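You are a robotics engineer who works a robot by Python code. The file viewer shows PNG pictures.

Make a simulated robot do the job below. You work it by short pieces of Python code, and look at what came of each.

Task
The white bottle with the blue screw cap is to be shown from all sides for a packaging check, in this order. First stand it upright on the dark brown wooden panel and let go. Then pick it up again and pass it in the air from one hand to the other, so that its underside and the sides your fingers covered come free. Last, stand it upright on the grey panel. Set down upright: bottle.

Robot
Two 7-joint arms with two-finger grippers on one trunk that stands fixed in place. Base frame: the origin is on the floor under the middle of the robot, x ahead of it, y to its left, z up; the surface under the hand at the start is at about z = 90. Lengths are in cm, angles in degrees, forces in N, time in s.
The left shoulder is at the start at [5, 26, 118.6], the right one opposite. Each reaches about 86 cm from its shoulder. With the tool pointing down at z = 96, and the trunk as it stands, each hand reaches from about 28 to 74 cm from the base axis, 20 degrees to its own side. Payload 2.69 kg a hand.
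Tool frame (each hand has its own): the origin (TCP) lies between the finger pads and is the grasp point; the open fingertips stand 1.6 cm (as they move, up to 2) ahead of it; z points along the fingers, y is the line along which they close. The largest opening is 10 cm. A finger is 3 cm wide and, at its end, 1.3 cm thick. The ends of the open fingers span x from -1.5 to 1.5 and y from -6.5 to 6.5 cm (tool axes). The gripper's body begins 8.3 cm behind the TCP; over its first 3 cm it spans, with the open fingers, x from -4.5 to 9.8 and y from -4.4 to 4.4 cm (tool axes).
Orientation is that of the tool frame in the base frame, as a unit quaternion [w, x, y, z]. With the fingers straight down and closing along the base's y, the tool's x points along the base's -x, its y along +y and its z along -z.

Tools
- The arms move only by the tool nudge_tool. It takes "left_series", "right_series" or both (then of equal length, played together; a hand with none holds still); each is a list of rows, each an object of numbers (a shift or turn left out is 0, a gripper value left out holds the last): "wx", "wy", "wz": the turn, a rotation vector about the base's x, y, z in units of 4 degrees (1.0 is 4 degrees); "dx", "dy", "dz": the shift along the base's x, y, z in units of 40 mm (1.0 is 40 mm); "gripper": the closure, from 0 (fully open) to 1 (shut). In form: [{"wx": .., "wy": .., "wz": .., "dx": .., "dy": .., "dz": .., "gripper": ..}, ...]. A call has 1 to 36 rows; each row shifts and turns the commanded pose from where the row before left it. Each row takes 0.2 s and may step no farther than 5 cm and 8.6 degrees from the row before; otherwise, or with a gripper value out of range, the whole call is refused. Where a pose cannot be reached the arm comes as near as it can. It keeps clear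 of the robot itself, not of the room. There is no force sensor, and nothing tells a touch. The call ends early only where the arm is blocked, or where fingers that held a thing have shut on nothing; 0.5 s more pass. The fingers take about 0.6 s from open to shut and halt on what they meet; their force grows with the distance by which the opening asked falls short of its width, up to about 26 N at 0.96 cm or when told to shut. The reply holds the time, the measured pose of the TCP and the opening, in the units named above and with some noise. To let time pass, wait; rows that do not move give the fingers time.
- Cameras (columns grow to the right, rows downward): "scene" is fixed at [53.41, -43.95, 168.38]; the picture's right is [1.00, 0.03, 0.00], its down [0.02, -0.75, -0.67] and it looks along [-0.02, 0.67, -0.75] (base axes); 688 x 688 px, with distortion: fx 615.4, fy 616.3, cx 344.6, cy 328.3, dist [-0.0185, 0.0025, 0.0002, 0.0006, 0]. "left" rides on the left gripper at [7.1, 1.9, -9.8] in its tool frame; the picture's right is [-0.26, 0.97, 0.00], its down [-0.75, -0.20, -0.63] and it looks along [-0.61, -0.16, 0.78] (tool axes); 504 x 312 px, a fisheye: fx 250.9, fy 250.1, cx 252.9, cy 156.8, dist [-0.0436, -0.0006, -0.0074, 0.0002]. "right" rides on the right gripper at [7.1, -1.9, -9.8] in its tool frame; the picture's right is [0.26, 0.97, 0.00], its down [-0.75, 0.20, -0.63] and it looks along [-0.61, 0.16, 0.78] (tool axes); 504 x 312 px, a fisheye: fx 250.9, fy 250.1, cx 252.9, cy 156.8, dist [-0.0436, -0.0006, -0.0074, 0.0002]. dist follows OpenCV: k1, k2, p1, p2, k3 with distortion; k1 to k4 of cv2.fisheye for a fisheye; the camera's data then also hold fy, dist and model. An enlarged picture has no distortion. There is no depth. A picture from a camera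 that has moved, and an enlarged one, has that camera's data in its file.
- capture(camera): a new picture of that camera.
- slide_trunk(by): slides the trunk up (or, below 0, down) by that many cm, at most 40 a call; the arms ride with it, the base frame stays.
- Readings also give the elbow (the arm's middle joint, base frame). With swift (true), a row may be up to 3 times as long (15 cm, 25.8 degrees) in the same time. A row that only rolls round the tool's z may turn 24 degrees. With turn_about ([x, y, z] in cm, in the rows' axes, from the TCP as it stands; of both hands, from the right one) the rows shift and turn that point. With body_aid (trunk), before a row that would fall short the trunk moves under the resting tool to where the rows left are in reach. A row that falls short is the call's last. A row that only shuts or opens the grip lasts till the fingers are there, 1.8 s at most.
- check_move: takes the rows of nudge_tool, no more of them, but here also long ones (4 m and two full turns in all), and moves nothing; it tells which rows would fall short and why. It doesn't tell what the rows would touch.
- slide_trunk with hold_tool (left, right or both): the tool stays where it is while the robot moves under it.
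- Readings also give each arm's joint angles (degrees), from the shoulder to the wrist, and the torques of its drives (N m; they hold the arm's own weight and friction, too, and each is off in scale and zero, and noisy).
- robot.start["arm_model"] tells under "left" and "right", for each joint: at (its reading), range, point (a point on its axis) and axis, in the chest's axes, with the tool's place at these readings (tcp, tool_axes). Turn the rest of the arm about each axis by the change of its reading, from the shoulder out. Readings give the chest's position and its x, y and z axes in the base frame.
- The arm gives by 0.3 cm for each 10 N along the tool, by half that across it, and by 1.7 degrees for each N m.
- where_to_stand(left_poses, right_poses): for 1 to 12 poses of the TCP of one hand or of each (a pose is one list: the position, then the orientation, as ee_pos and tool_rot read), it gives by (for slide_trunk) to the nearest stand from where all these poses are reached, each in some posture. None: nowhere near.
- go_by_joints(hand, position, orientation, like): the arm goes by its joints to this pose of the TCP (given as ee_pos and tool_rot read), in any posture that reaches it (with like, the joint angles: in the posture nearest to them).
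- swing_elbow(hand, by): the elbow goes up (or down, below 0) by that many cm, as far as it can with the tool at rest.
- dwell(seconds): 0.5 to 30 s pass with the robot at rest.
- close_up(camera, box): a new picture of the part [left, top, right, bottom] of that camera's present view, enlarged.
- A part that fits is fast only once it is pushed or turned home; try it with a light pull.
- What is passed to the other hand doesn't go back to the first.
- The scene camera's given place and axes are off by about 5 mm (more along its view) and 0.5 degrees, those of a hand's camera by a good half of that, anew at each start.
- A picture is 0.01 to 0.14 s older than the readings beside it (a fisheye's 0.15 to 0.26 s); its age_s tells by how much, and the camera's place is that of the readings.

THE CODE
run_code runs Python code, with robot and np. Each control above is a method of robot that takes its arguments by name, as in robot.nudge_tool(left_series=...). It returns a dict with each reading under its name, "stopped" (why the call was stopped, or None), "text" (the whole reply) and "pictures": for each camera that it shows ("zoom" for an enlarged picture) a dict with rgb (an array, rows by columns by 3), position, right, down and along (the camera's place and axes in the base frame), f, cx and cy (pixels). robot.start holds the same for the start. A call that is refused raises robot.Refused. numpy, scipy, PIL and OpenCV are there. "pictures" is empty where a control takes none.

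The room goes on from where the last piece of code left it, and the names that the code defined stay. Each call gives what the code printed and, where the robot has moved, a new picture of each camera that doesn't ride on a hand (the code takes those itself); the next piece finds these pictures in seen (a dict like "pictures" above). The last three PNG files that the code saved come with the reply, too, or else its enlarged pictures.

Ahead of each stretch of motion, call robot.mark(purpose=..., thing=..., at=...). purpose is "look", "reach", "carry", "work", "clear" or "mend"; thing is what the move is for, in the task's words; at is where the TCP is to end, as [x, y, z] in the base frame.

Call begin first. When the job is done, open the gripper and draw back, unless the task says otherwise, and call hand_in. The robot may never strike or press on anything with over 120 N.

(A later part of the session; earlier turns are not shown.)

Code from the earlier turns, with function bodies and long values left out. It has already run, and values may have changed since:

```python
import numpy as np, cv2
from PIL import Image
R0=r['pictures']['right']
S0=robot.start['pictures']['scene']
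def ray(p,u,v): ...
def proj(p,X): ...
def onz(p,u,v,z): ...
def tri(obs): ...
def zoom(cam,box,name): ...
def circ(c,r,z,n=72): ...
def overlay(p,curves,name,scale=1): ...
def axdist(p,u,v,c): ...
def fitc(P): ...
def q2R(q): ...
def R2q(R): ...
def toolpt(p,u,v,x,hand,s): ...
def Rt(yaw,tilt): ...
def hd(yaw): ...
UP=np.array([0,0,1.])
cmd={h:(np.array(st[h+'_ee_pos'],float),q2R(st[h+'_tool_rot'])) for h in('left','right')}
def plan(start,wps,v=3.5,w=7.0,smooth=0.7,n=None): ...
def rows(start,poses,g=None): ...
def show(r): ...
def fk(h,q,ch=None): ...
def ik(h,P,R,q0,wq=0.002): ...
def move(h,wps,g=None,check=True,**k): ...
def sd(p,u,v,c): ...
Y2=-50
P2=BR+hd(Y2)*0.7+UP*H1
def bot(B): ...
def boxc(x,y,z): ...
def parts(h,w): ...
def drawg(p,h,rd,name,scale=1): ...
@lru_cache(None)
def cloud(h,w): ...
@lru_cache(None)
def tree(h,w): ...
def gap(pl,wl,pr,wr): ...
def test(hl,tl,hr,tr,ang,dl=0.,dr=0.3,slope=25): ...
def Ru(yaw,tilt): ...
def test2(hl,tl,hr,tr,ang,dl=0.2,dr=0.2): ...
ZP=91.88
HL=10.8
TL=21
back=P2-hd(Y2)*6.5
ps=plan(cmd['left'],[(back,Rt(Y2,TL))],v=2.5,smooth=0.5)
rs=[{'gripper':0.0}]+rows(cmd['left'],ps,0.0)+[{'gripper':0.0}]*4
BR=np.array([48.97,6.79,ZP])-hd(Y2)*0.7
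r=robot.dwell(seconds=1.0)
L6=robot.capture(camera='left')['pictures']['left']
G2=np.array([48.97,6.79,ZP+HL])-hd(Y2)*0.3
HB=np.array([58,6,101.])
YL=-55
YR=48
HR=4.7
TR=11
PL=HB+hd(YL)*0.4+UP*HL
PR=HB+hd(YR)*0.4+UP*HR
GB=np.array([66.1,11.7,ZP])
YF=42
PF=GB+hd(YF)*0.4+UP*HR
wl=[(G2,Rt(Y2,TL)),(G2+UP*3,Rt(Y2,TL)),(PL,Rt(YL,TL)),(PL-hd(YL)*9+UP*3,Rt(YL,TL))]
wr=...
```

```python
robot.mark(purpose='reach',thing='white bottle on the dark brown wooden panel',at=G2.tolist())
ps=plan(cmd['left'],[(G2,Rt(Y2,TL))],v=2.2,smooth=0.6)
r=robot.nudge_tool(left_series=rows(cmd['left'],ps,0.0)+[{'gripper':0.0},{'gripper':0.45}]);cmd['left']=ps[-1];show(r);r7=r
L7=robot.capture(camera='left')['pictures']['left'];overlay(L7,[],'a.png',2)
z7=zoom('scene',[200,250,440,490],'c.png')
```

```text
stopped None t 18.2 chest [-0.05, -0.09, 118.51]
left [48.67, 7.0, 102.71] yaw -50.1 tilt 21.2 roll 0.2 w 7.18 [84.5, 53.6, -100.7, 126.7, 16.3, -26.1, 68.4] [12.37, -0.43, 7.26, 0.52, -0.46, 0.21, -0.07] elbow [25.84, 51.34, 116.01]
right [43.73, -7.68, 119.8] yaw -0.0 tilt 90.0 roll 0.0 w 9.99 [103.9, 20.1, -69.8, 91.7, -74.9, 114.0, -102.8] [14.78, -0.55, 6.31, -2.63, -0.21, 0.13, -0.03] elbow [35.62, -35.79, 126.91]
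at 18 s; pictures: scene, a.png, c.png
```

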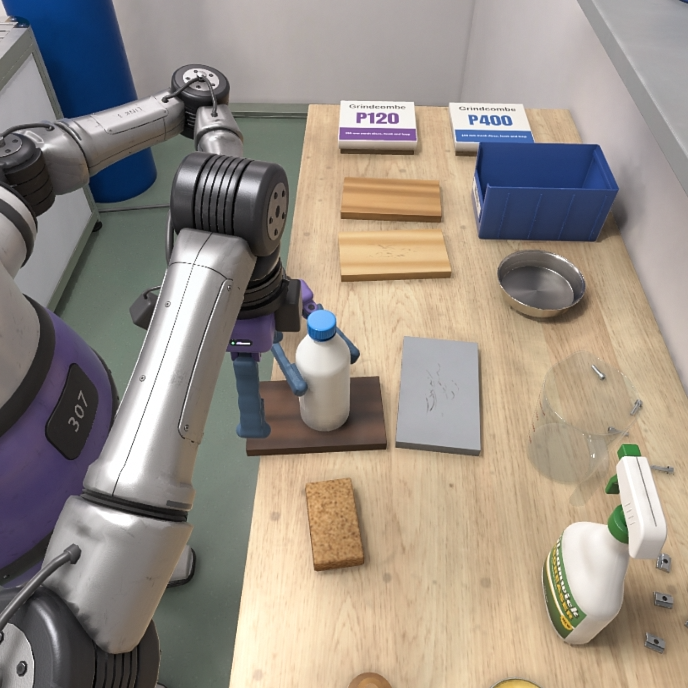

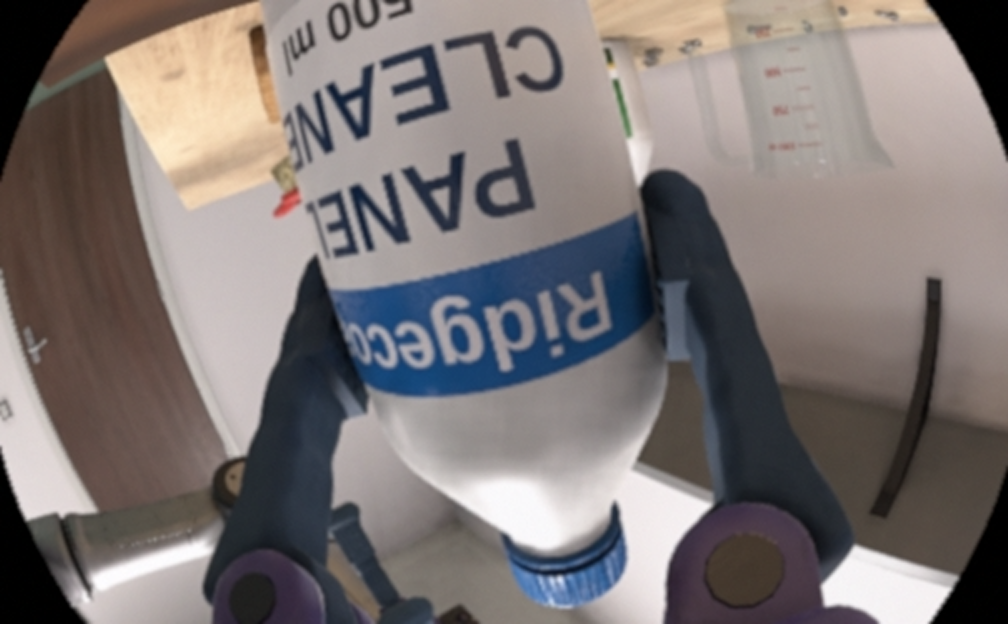

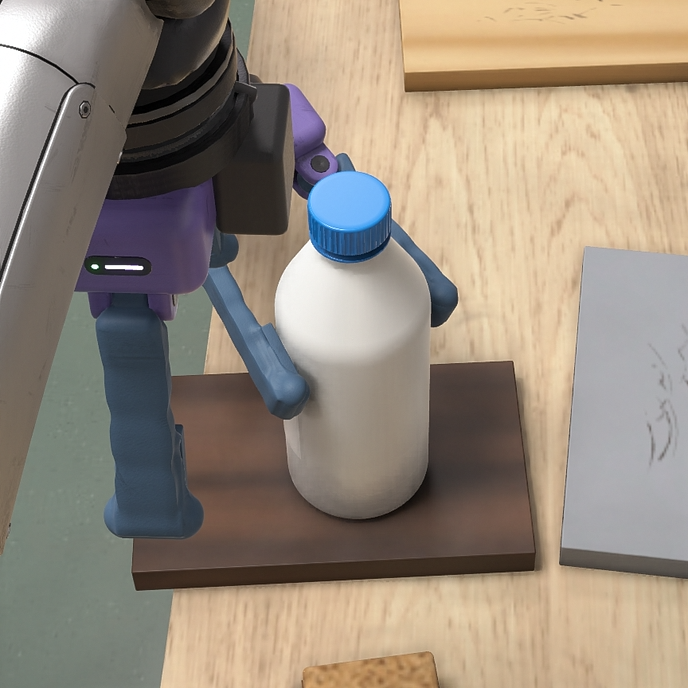

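```python
HB=np.array([57,7,101.]); YL=-50; YR=51
PL=HB+hd(YL)*0.3+UP*HL; PR=HB+hd(YR)*0.4+UP*HR
pr_=plan(cmd['right'],[(PR-hd(YR)*11,Ru(YR,TR))],w=8.0,smooth=0.7)
n=len(pr_)
pl_=plan(cmd['left'],[(G2+UP*3.5,Rt(Y2,TL)),(PL,Rt(YL,TL))],v=1.5,smooth=1.2)
pl_+= [pl_[-1]]*(n-len(pl_))
mg=[]
for A,B in zip(pl_,pr_):
    X=cloud('right',10)@B[1].T+B[0]; b=A[0]-UP*HL
    db=np.hypot(np.maximum(np.linalg.norm(X[:,:2]-b[:2],axis=1)-3.7,0),np.maximum(X[:,2]-b[2]-20.3,0)).min()
    mg.append((round(gap(A,7.4,B,10),1),round(db,1)))
print(n,np.min(mg,0))
rl,rr_=rows(cmd['left'],pl_),rows(cmd['right'],pr_,0.0)
t=robot.check_move(left_series=rl,right_series=rr_)['text'];print(t)
if 'every row' in t and np.min(mg)>2.5:
    robot.mark(purpose='carry',thing='white bottle, to pass it in the air to the other hand',at=PL.tolist())
    r=robot.nudge_tool(left_series=rl,right_series=rr_);cmd['left']=pl_[-1];cmd['right']=pr_[-1];show(r);r8=r
    R8=robot.capture(camera='right')['pictures']['right'];L8=robot.capture(camera='left')['pictures']['left']
    Bn=np.array(r['left_ee_pos'])-hd(YL)*0.3-UP*10.83
    overlay(R8,bot(Bn),'a.png',2);overlay(L8,[],'b.png',2)
```

```text
21 [3.  3.4]
every row is in reach
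stopped None t 22.8 chest [-0.02, -0.09, 118.53]
left [57.17, 6.83, 111.83] yaw -49.9 tilt 21.1 roll 0.1 w 7.18 [110.4, 44.9, -114.0, 111.1, 45.5, -13.9, 58.4] [16.72, -1.52, 9.34, -2.3, -0.42, 0.75, -0.13] elbow [28.34, 48.09, 126.59]
right [50.2, -1.13, 105.7] yaw -129.0 tilt 11.0 roll -0.0 w 9.99 [42.5, 36.3, -53.5, 122.1, -149.2, 36.1, 27.1] [11.49, -0.05, 5.95, 2.46, -0.43, -0.85, -0.08] elbow [24.48, -44.26, 98.95]
at 23 s; pictures: scene, a.png, b.png
```

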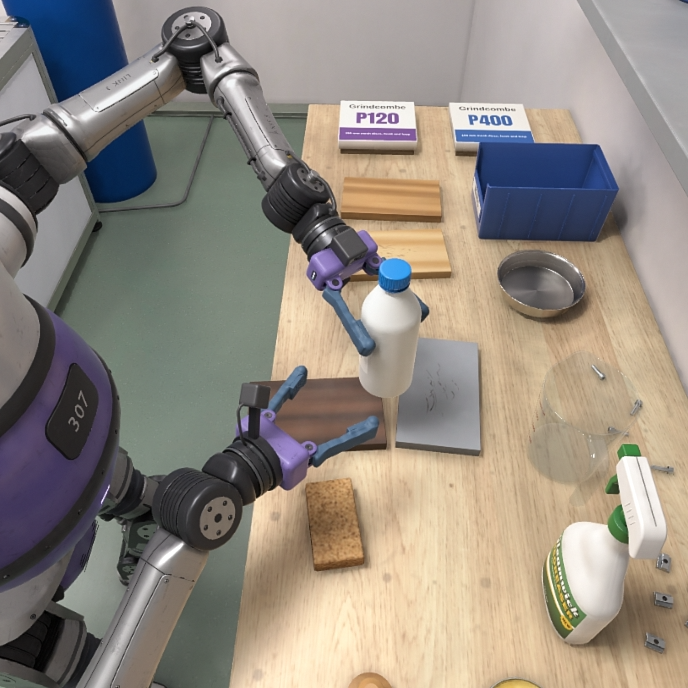

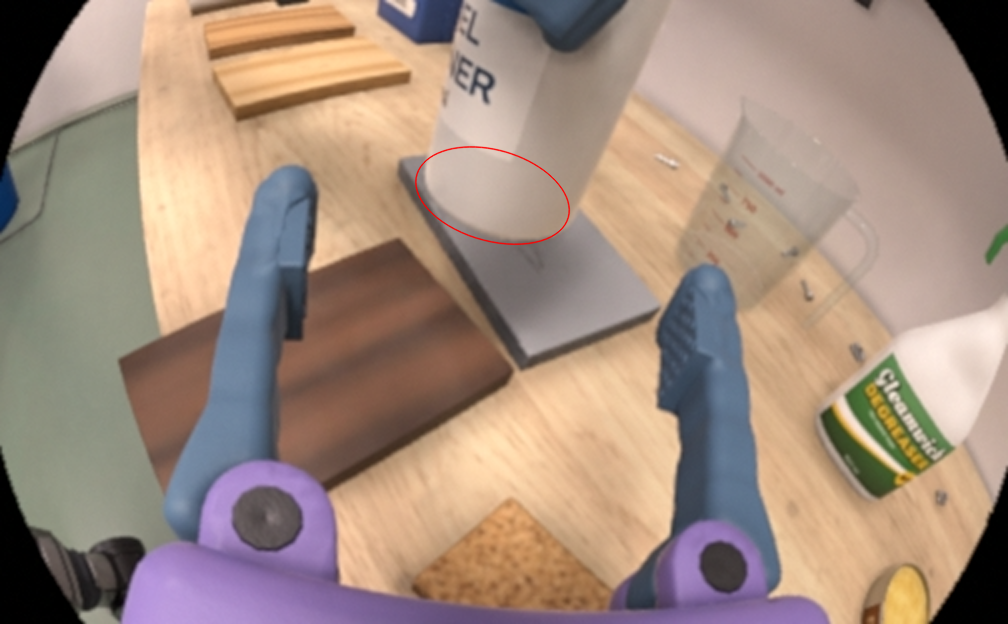

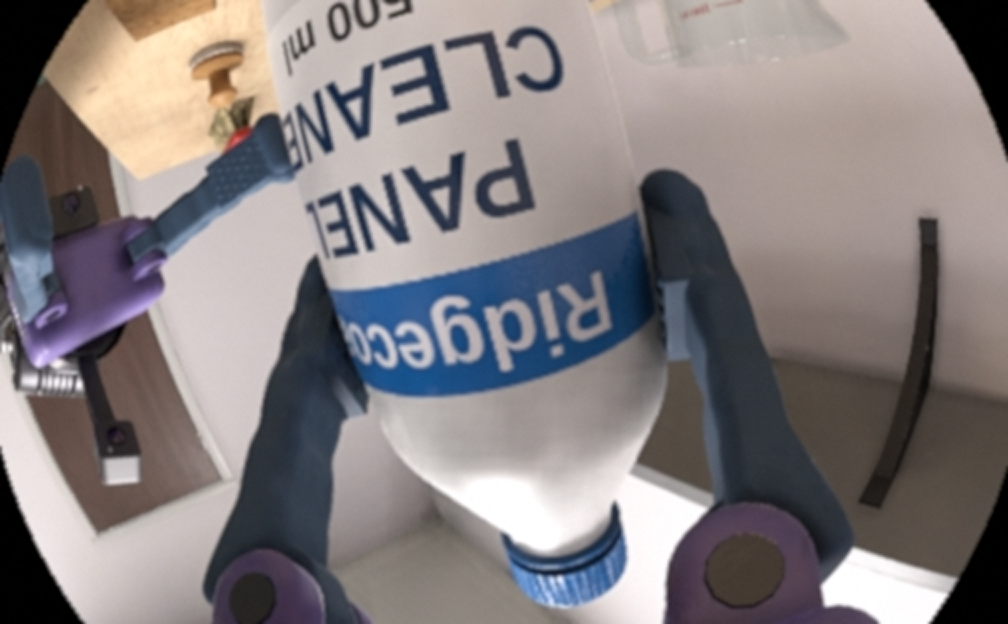

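```python
z8=zoom('right',[190,0,350,160],'x.png');overlay(z8,[circ(Bn,3.6,Bn[2]+k) for k in(0.4,4.7,8)],'a.png',2)
for u,v in [(430,150),(447,70),(462,10),(580,195),(620,115),(660,30)]: print((u,v),axdist(R8,u/2,v/2,Bn[:2]))
for u,v in [(288,168),(706,267),(267,518),(723,566),(304,337),(659,405)]: print(toolpt(R8,u/2,v/2,1.5,'right',r8))
print(Bn)
z8s=zoom('scene',[230,230,470,470],'x.png');drawg(z8s,'right',r8,'b.png');drawg(z8s,'left',r8,'c.png')
im=overlay({**z8s,'rgb':np.array(Image.open('c.png'))},bot(Bn),'c.png')
```

```text
(430, 150) (3.22, 102.51)
(447, 70) (3.21, 106.5)
(462, 10) (3.19, 109.2)
(580, 195) (-3.77, 102.59)
(620, 115) (-3.93, 106.93)
(660, 30) (-4.02, 110.93)
[ 1.5  -6.01  1.18]
[1.5  5.36 0.99]
[ 1.5  -3.2  -7.57]
[ 1.5   2.87 -7.58]
[ 1.5  -3.57 -4.46]
[ 1.5   2.39 -4.5 ]
[ 56.98   7.06 101.  ]
at 23 s; pictures: x.png, b.png, c.png
```

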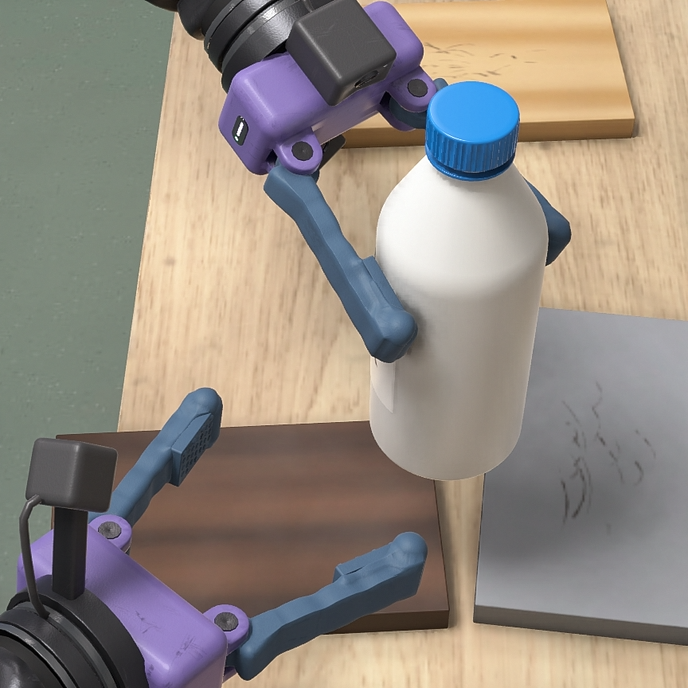

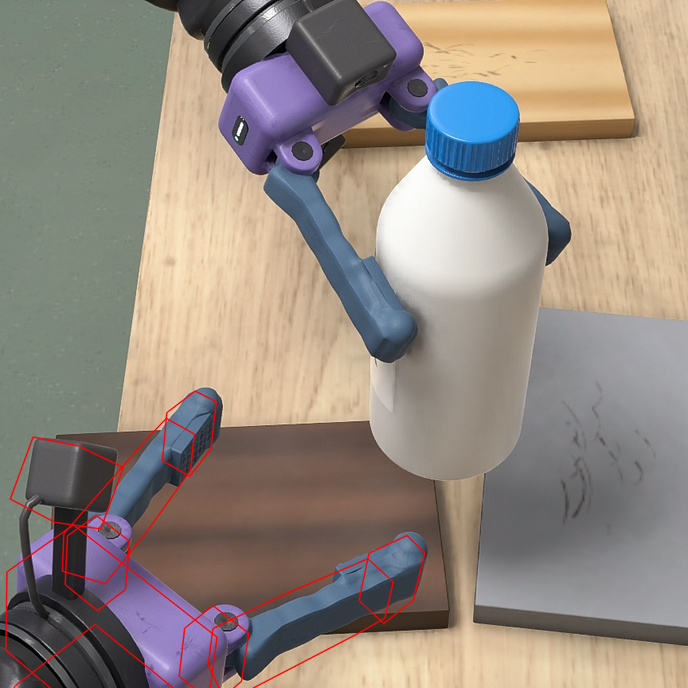

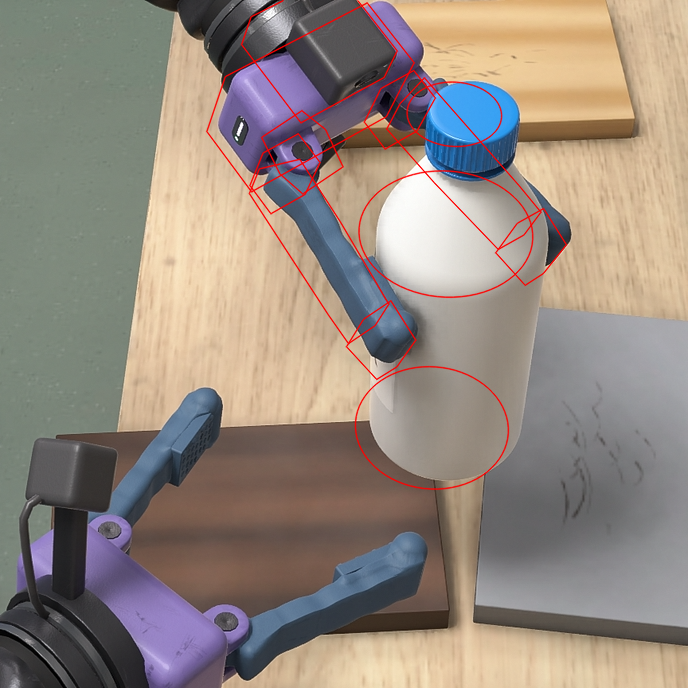

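```python
Bh=Bn+hd(YL)*0.65
PR=Bh+hd(YR)*0.5+UP*HR
print([round(gap(cmd['left'],7.2,(PR-hd(YR)*s,Ru(YR,TR)),10),1) for s in(0,2,4,6,8)], gap(cmd['left'],9.4,(PR,Ru(YR,TR)),7.2))
robot.mark(purpose='reach',thing='white bottle held in the left hand',at=PR.tolist())
r=move('right',[(PR-hd(YR)*6,Ru(YR,TR)),(PR,Ru(YR,TR))],g=0.0,v=2.0);r9=r
R9=robot.capture(camera='right')['pictures']['right'];L9=robot.capture(camera='left')['pictures']['left']
overlay(R9,[circ(Bh,3.55,Bh[2]+k) for k in(0.4,4.7,8)],'a.png',2);overlay(L9,[],'b.png',2)
z9=zoom('scene',[270,250,470,450],'c.png')
```

```text
[np.float64(2.3), 3, 3, 3, 3] 1.3428408966437144
9 rows
stopped None t 24.9 chest [0.02, -0.05, 118.49]
left [57.19, 6.85, 111.79] yaw -49.7 tilt 21.2 roll 0.1 w 7.18 [110.5, 44.9, -114.0, 111.1, 45.6, -13.8, 58.3] [17.33, -2.32, 9.15, -2.26, -0.26, 0.86, -0.17] elbow [28.34, 48.09, 126.59]
right [57.62, 6.98, 105.71] yaw -128.6 tilt 11.1 roll -0.1 w 9.99 [51.4, 19.6, -58.0, 101.1, -148.7, 33.9, 23.2] [14.9, -1.84, 6.53, 3.29, -0.47, -0.74, 0.0] elbow [30.5, -35.4, 99.52]
at 25 s; pictures: scene, a.png, b.png, c.png
```

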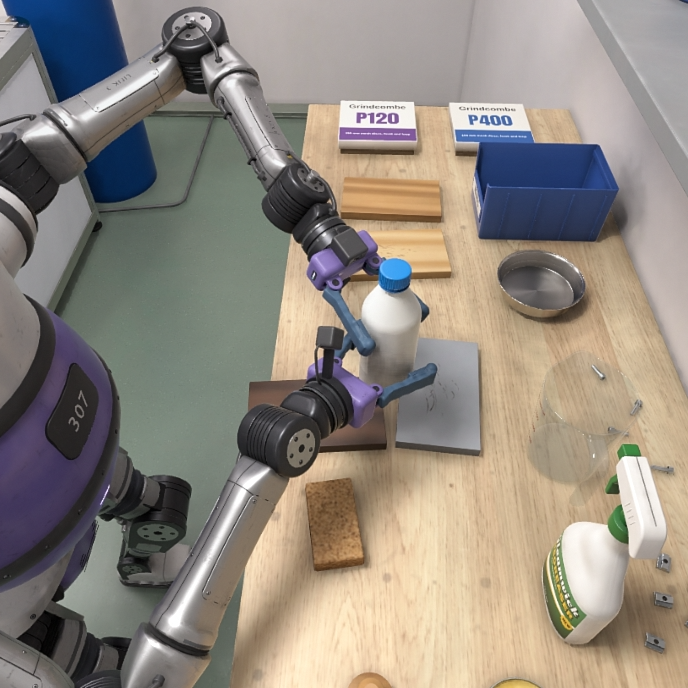

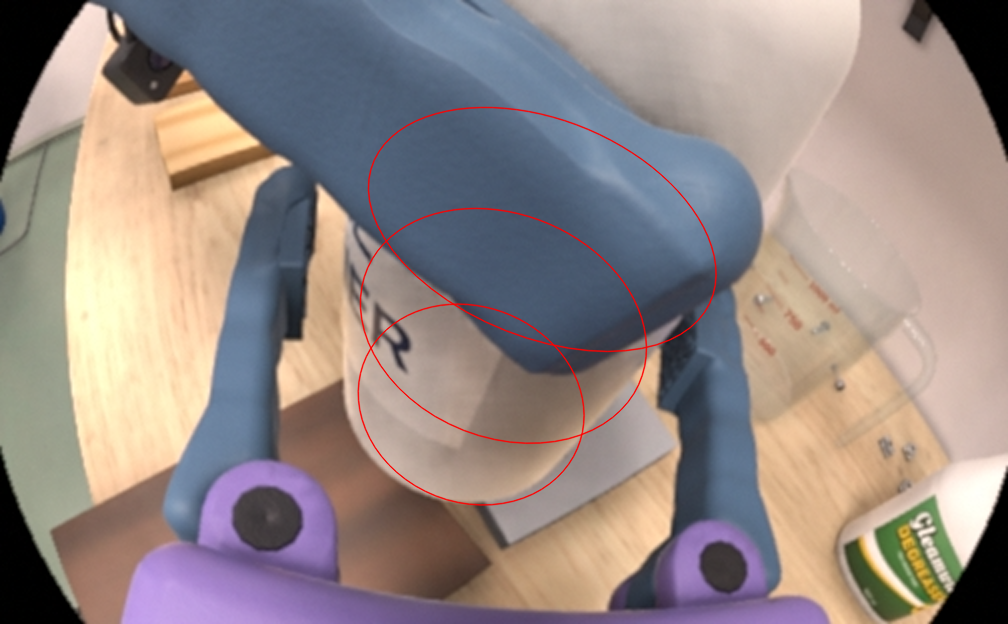

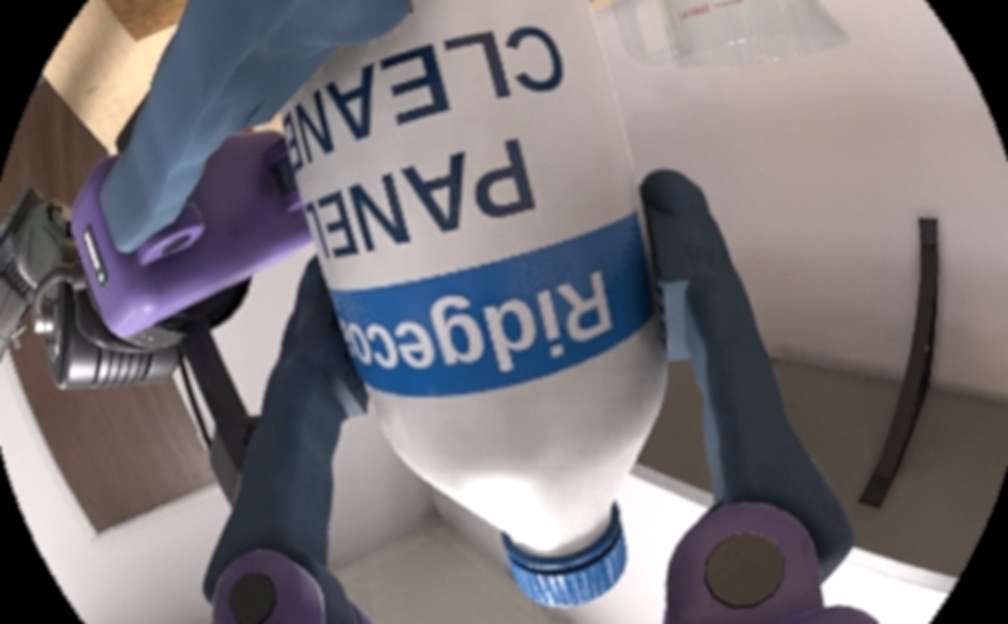

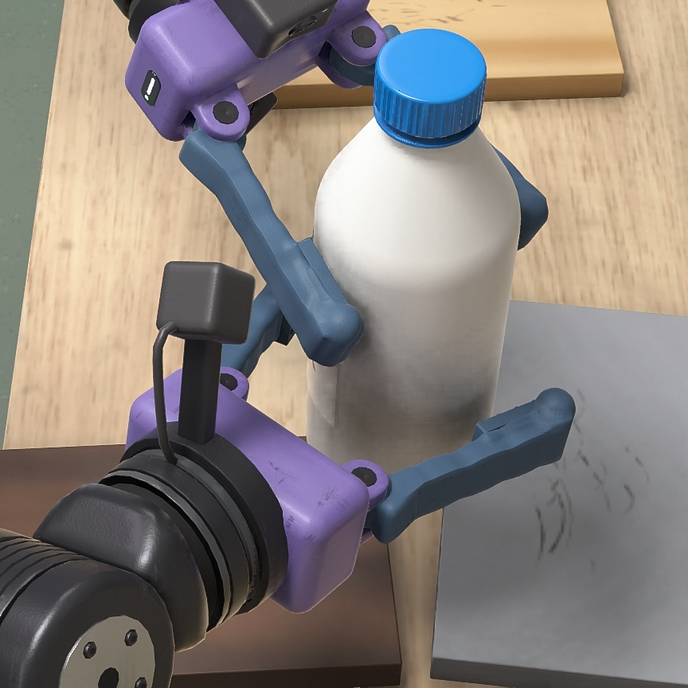

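```python
r=robot.nudge_tool(right_series=[{'gripper':0.45}]);show(r);r10=r
R10=robot.capture(camera='right')['pictures']['right'];L10=robot.capture(camera='left')['pictures']['left']
overlay(R10,[],'a.png',2);overlay(L10,[],'b.png',2)
z10=zoom('scene',[270,250,470,450],'c.png')
```

```text
stopped None t 25.7 chest [0.02, -0.05, 118.51]
left [57.22, 6.83, 111.87] yaw -50.0 tilt 21.1 roll 0.1 w 7.18 [110.5, 44.8, -114.0, 111.0, 45.6, -13.8, 58.3] [15.85, -1.75, 8.8, -1.81, -0.35, 0.77, -0.14] elbow [28.34, 48.09, 126.59]
right [57.64, 6.97, 105.75] yaw -128.9 tilt 11.1 roll -0.0 w 7.33 [51.5, 19.6, -58.0, 101.0, -148.6, 33.9, 23.1] [15.45, -2.07, 7.27, 2.88, -0.66, -1.0, 0.01] elbow [30.5, -35.4, 99.52]
at 26 s; pictures: scene, a.png, b.png, c.png
```

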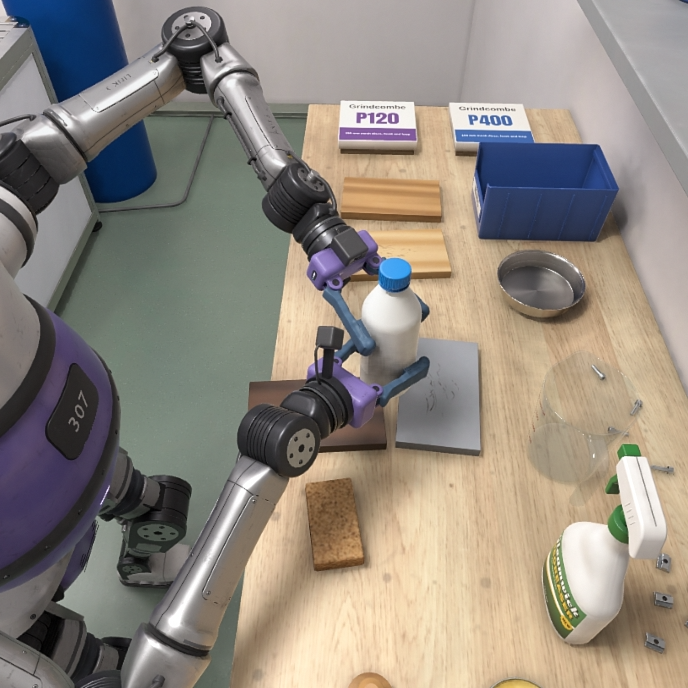

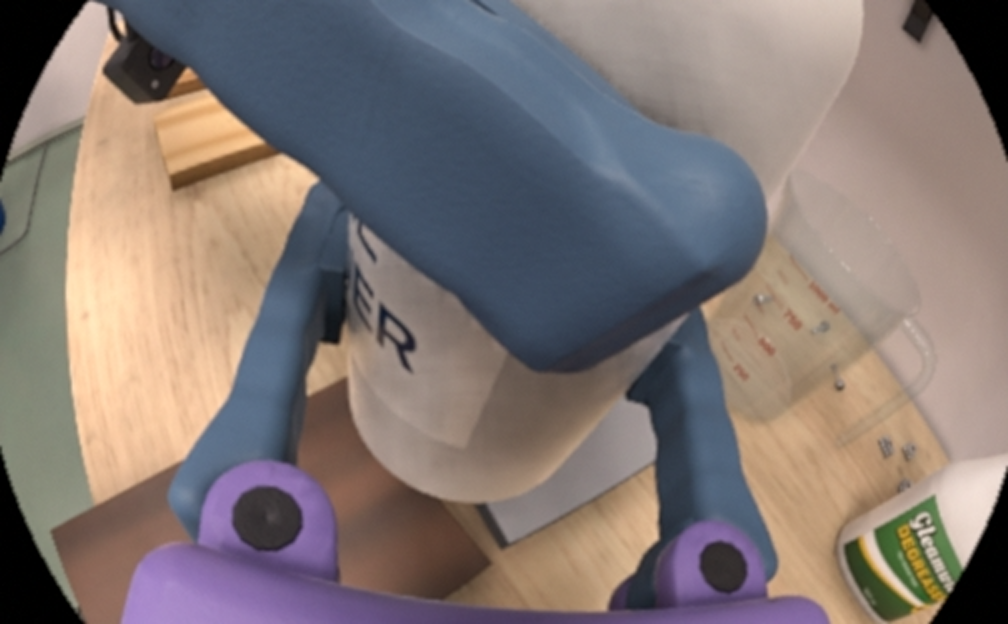

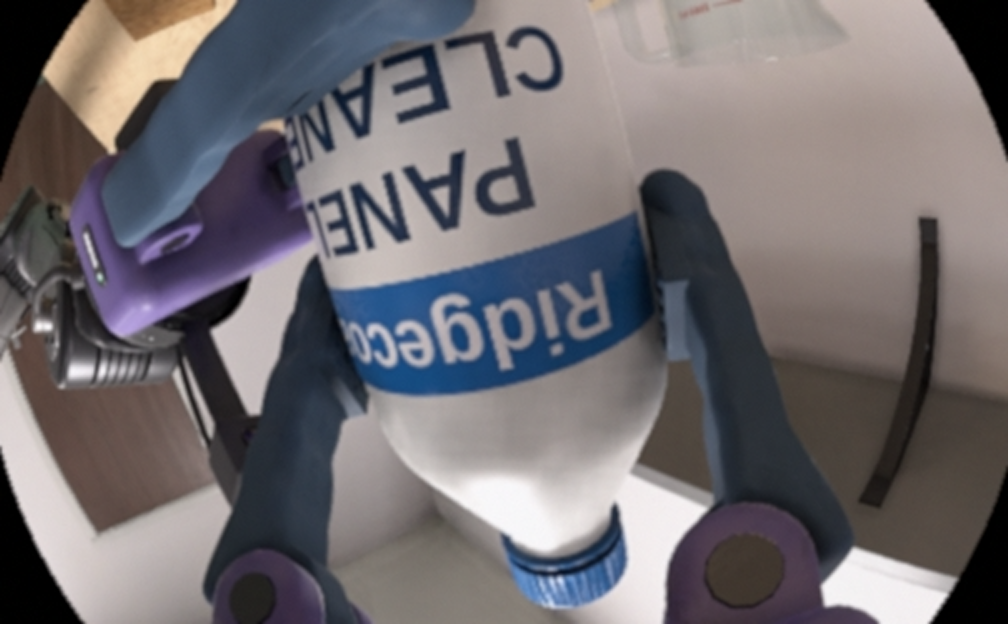

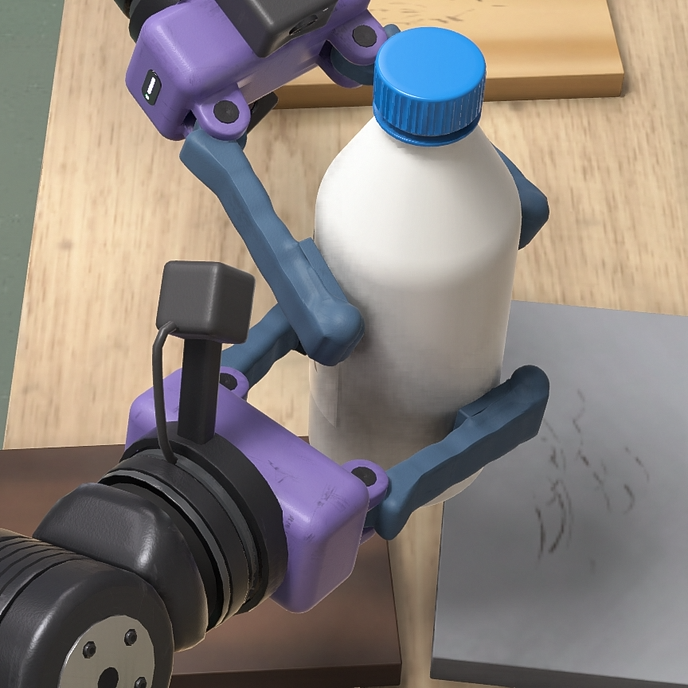

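```python
LB=PL-hd(YL)*17+UP*4
ps=plan(cmd['left'],[(PL-hd(YL)*7+UP*1.2,Rt(YL,TL)),(LB,Rt(YL+5,TL+8))],v=2.8,smooth=0.6)
gs=[round(gap(p,9.0,cmd['right'],7.3),1) for p in ps];print(gs)
rs=[{'gripper':0.1}]+rows(cmd['left'],ps,[0.1]*5+[0.0]*(len(ps)-5))
t=robot.check_move(left_series=rs)['text'];print(t)
if 'every row' in t and min(gs)>1:
    robot.mark(purpose='clear',thing='white bottle, now in the right hand',at=LB.tolist())
    r=robot.nudge_tool(left_series=rs);cmd['left']=ps[-1];show(r);r11=r
    R11=robot.capture(camera='right')['pictures']['right'];L11=robot.capture(camera='left')['pictures']['left']
    overlay(R11,[],'a.png',2);overlay(L11,bot(Bh),'b.png',2)
    z11=zoom('scene',[270,250,470,450],'c.png')
```

```text
[np.float64(1.6), np.float64(1.7), np.float64(2.4), 3, 3, 3, 3, 3, 3]
every row is in reach
stopped None t 28.6 chest [0.02, -0.03, 118.68]
left [46.18, 19.86, 115.72] yaw -45.0 tilt 29.1 roll -0.3 w 9.97 [143.8, 72.3, -134.0, 131.8, 90.9, -26.9, 17.8] [9.19, -8.21, 6.72, -3.04, -0.1, 0.91, -0.1] elbow [12.67, 56.8, 127.44]
right [57.64, 6.98, 105.71] yaw -129.0 tilt 11.0 roll -0.0 w 7.33 [51.3, 19.6, -58.0, 101.0, -148.8, 33.8, 23.1] [15.73, -3.26, 7.94, 4.27, -0.66, -1.31, 0.02] elbow [30.5, -35.4, 99.52]
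at 29 s; pictures: scene, a.png, b.png, c.png
```

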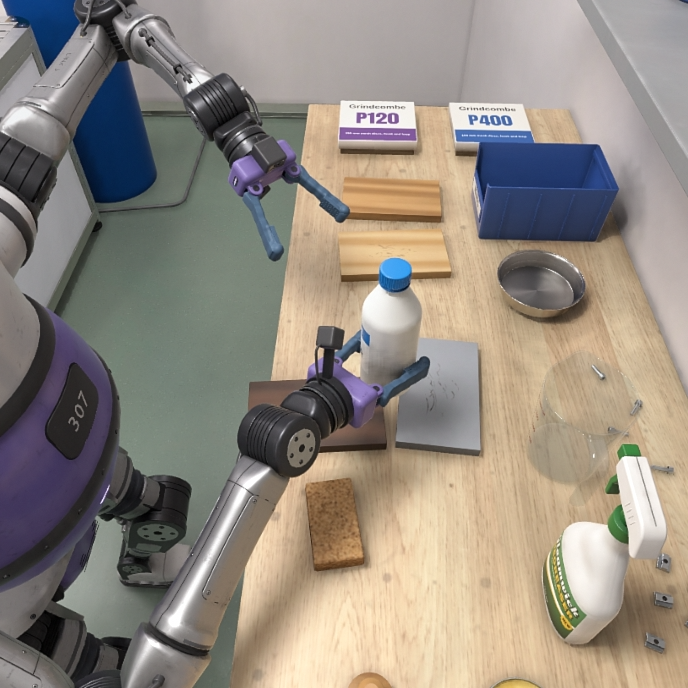

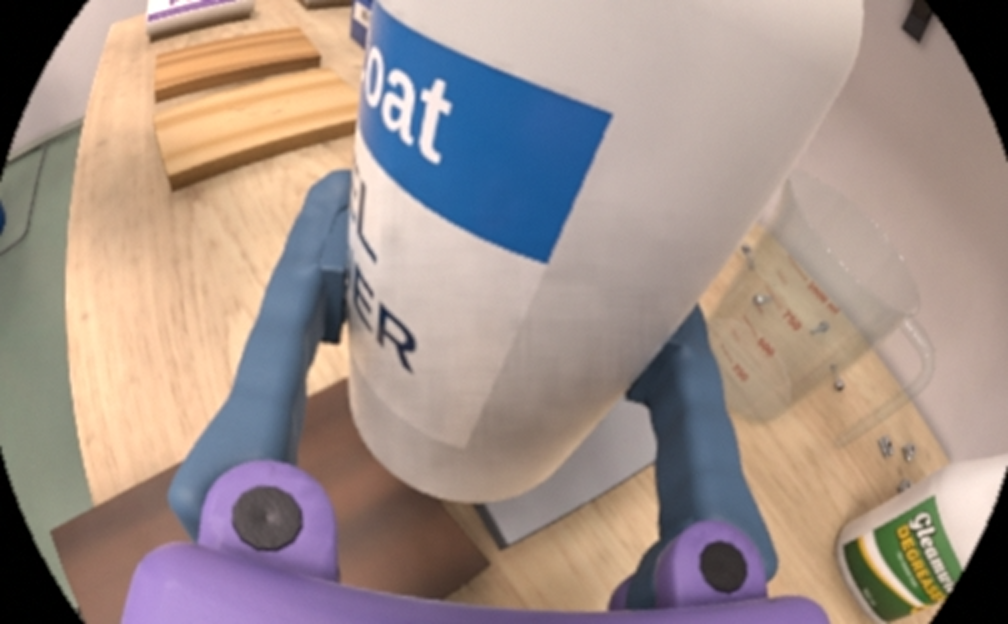

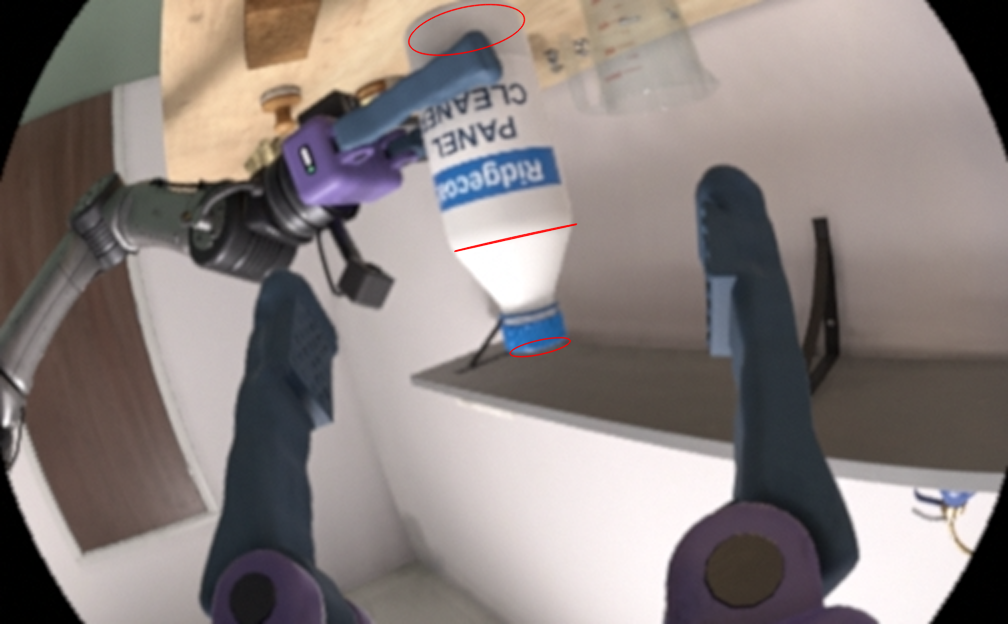

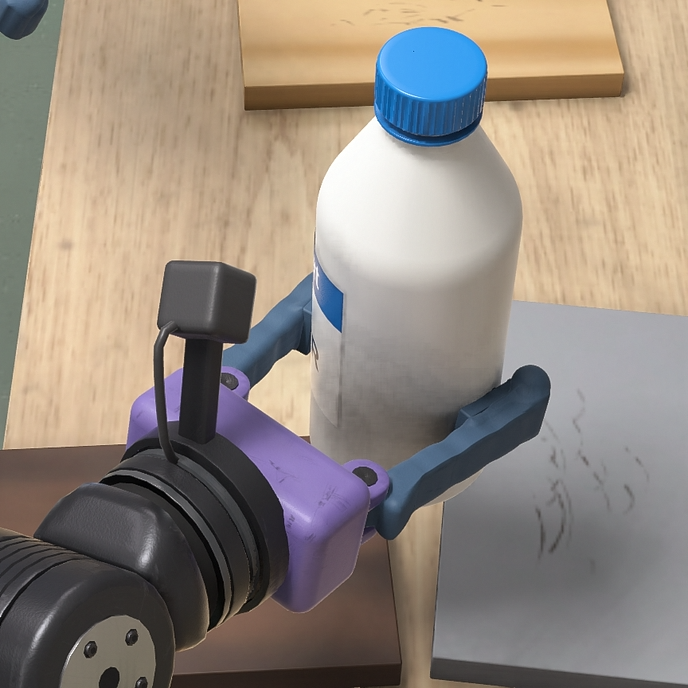

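```python
YF=43
PF=np.array([66.1,11.7,ZP])+hd(YF)*0.4+UP*4.71
robot.mark(purpose='carry',thing='white bottle to the grey panel',at=PF.tolist())
r=move('right',[(PF+[-1,-0.5,4],Ru(YF,TR)),(PF+UP*1.3,Ru(YF,TR))],v=2.0,smooth=0.8);r12=r
R12=robot.capture(camera='right')['pictures']['right'];overlay(R12,[],'a.png',2)
z12=zoom('scene',[270,250,530,510],'c.png')
```

```text
11 rows
stopped None t 31.8 chest [0.02, -0.03, 118.65]
left [46.21, 19.84, 115.74] yaw -45.0 tilt 29.1 roll -0.3 w 9.97 [143.8, 72.2, -133.9, 131.8, 91.0, -26.9, 17.8] [9.48, -7.66, 6.56, -2.76, -0.14, 0.85, -0.15] elbow [12.78, 56.82, 126.68]
right [66.12, 11.89, 97.97] yaw -136.8 tilt 11.1 roll -0.3 w 7.33 [48.1, 1.9, -53.9, 71.8, -159.2, 23.3, 18.2] [17.51, -5.85, 5.75, 6.0, -0.46, -1.43, -0.02] elbow [30.42, -25.46, 97.33]
at 32 s; pictures: scene, a.png, c.png
```

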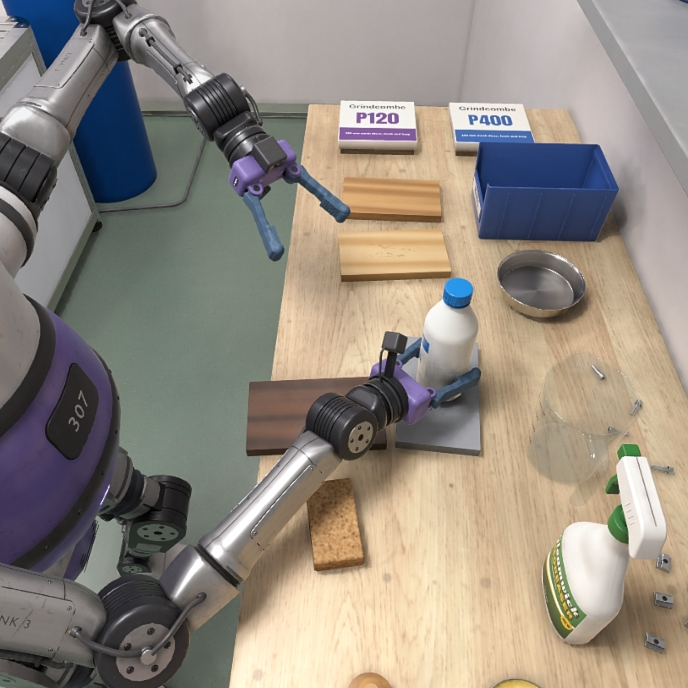

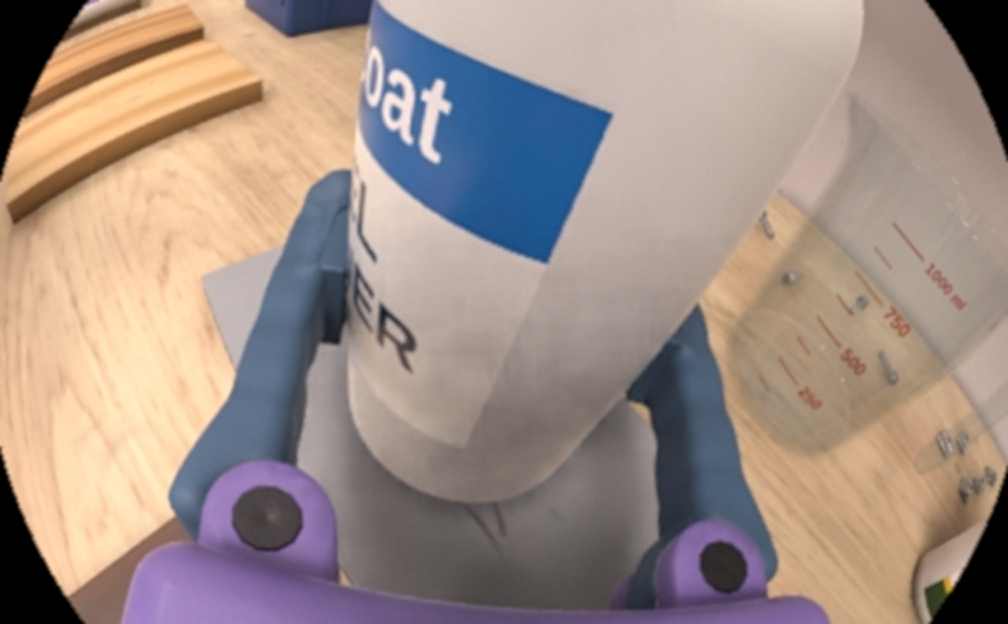

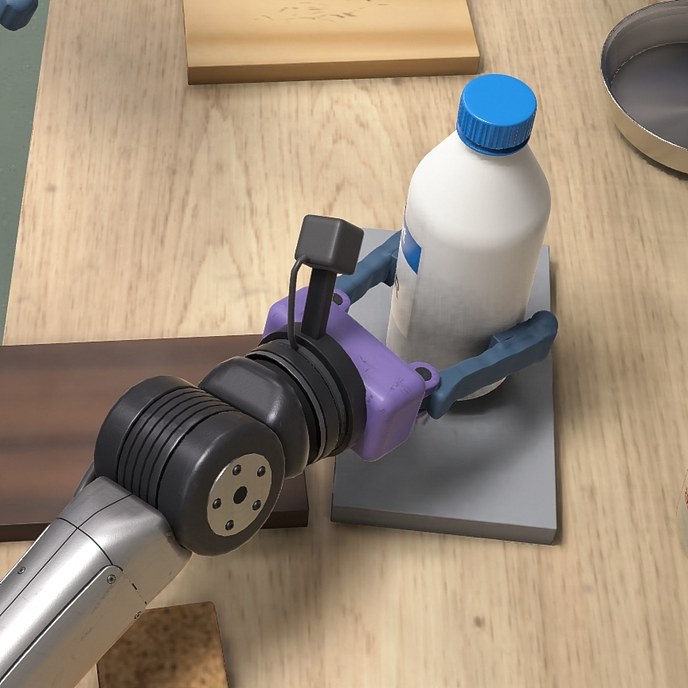

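```python
r=move('right',[(PF-UP*0.2,Ru(YF,TR))],v=0.9,smooth=0.5);r13=r
R13=robot.capture(camera='right')['pictures']['right'];overlay(R13,[],'a.png',2)
z13=zoom('scene',[380,330,500,450],'c.png')
```

```text
4 rows
stopped None t 33.4 chest [0.0, -0.04, 118.71]
left [46.18, 19.83, 115.74] yaw -45.0 tilt 29.2 roll -0.2 w 9.97 [143.8, 72.3, -134.0, 131.8, 90.9, -26.8, 17.9] [9.62, -7.61, 6.68, -2.72, -0.15, 0.83, -0.11] elbow [12.78, 56.82, 126.68]
right [66.04, 11.98, 96.45] yaw -136.7 tilt 10.9 roll -0.3 w 7.33 [45.6, 0.5, -51.6, 70.1, -158.1, 21.6, 13.4] [15.8, -6.22, 3.95, 4.67, -0.27, -0.89, -0.11] elbow [29.37, -24.89, 96.44]
at 33 s; pictures: scene, a.png, c.png
```

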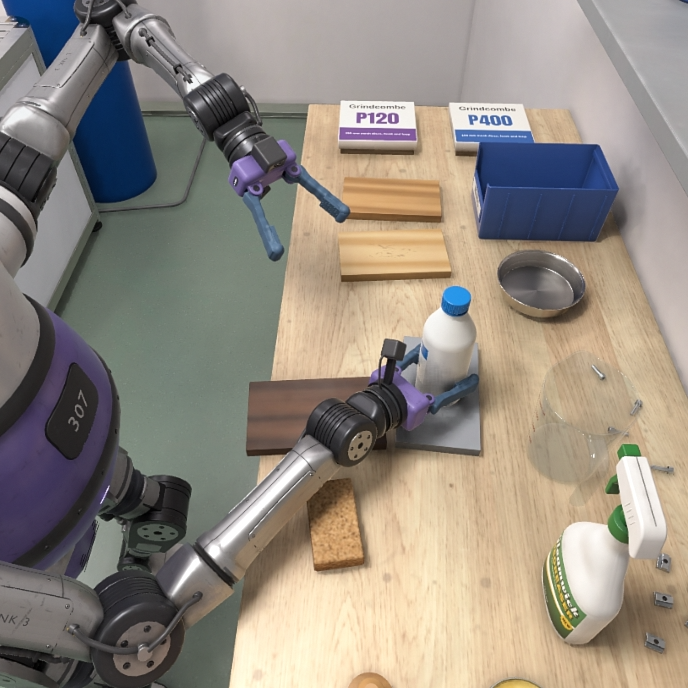

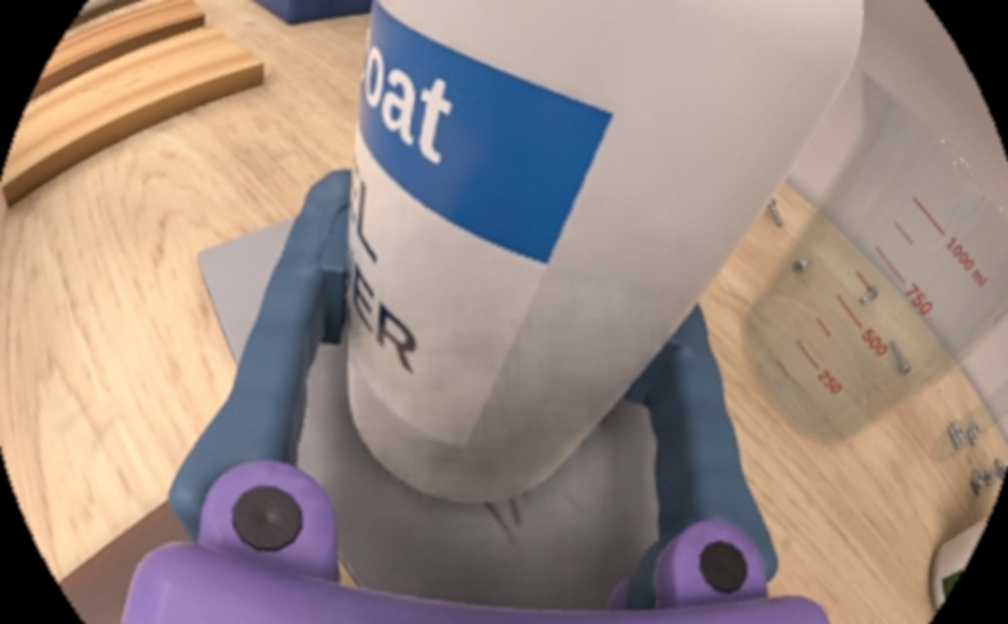

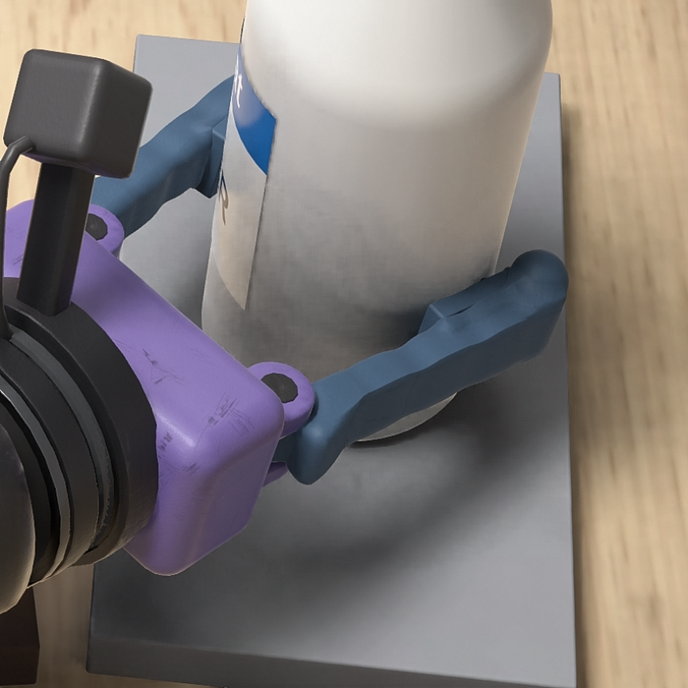

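```python
RB=PF-hd(YF)*17+UP*10
ps=plan(cmd['right'],[(PF-hd(YF)*7.5+UP*2.5,Ru(YF,TR+2)),(RB,Ru(YF,TR+12))],v=2.5,smooth=0.6)
rs=[{'gripper':0.0}]+rows(cmd['right'],ps,0.0)
t=robot.check_move(right_series=rs)['text'];print(t)
if 'every row' in t:
    robot.mark(purpose='clear',thing='white bottle on the grey panel',at=RB.tolist())
    r=robot.nudge_tool(right_series=rs);cmd['right']=ps[-1];show(r)
    R14=robot.capture(camera='right')['pictures']['right'];overlay(R14,[],'a.png',2)
    S14=robot.capture(camera='scene')['pictures']['scene']
    Image.fromarray(((S0['rgb'].astype(float)+S14['rgb'])/2).astype(np.uint8)).save('b.png')
    z14=zoom('scene',[340,260,560,480],'c.png')
```

```text
every row is in reach
stopped None t 36.8 chest [-0.01, -0.04, 118.67]
left [46.18, 19.83, 115.75] yaw -45.0 tilt 29.2 roll -0.2 w 9.97 [143.8, 72.2, -133.9, 131.8, 91.0, -26.9, 17.8] [9.82, -8.08, 6.55, -2.89, -0.18, 0.81, -0.11] elbow [12.78, 56.82, 126.68]
right [53.82, 0.36, 106.48] yaw -137.0 tilt 23.0 roll 0.1 w 9.96 [44.1, 21.1, -45.2, 116.5, -149.5, 62.3, 22.1] [13.18, -1.79, 5.15, 2.46, -0.52, -0.85, -0.07] elbow [27.68, -36.58, 97.09]
at 37 s; pictures: scene, a.png, b.png, c.png
```

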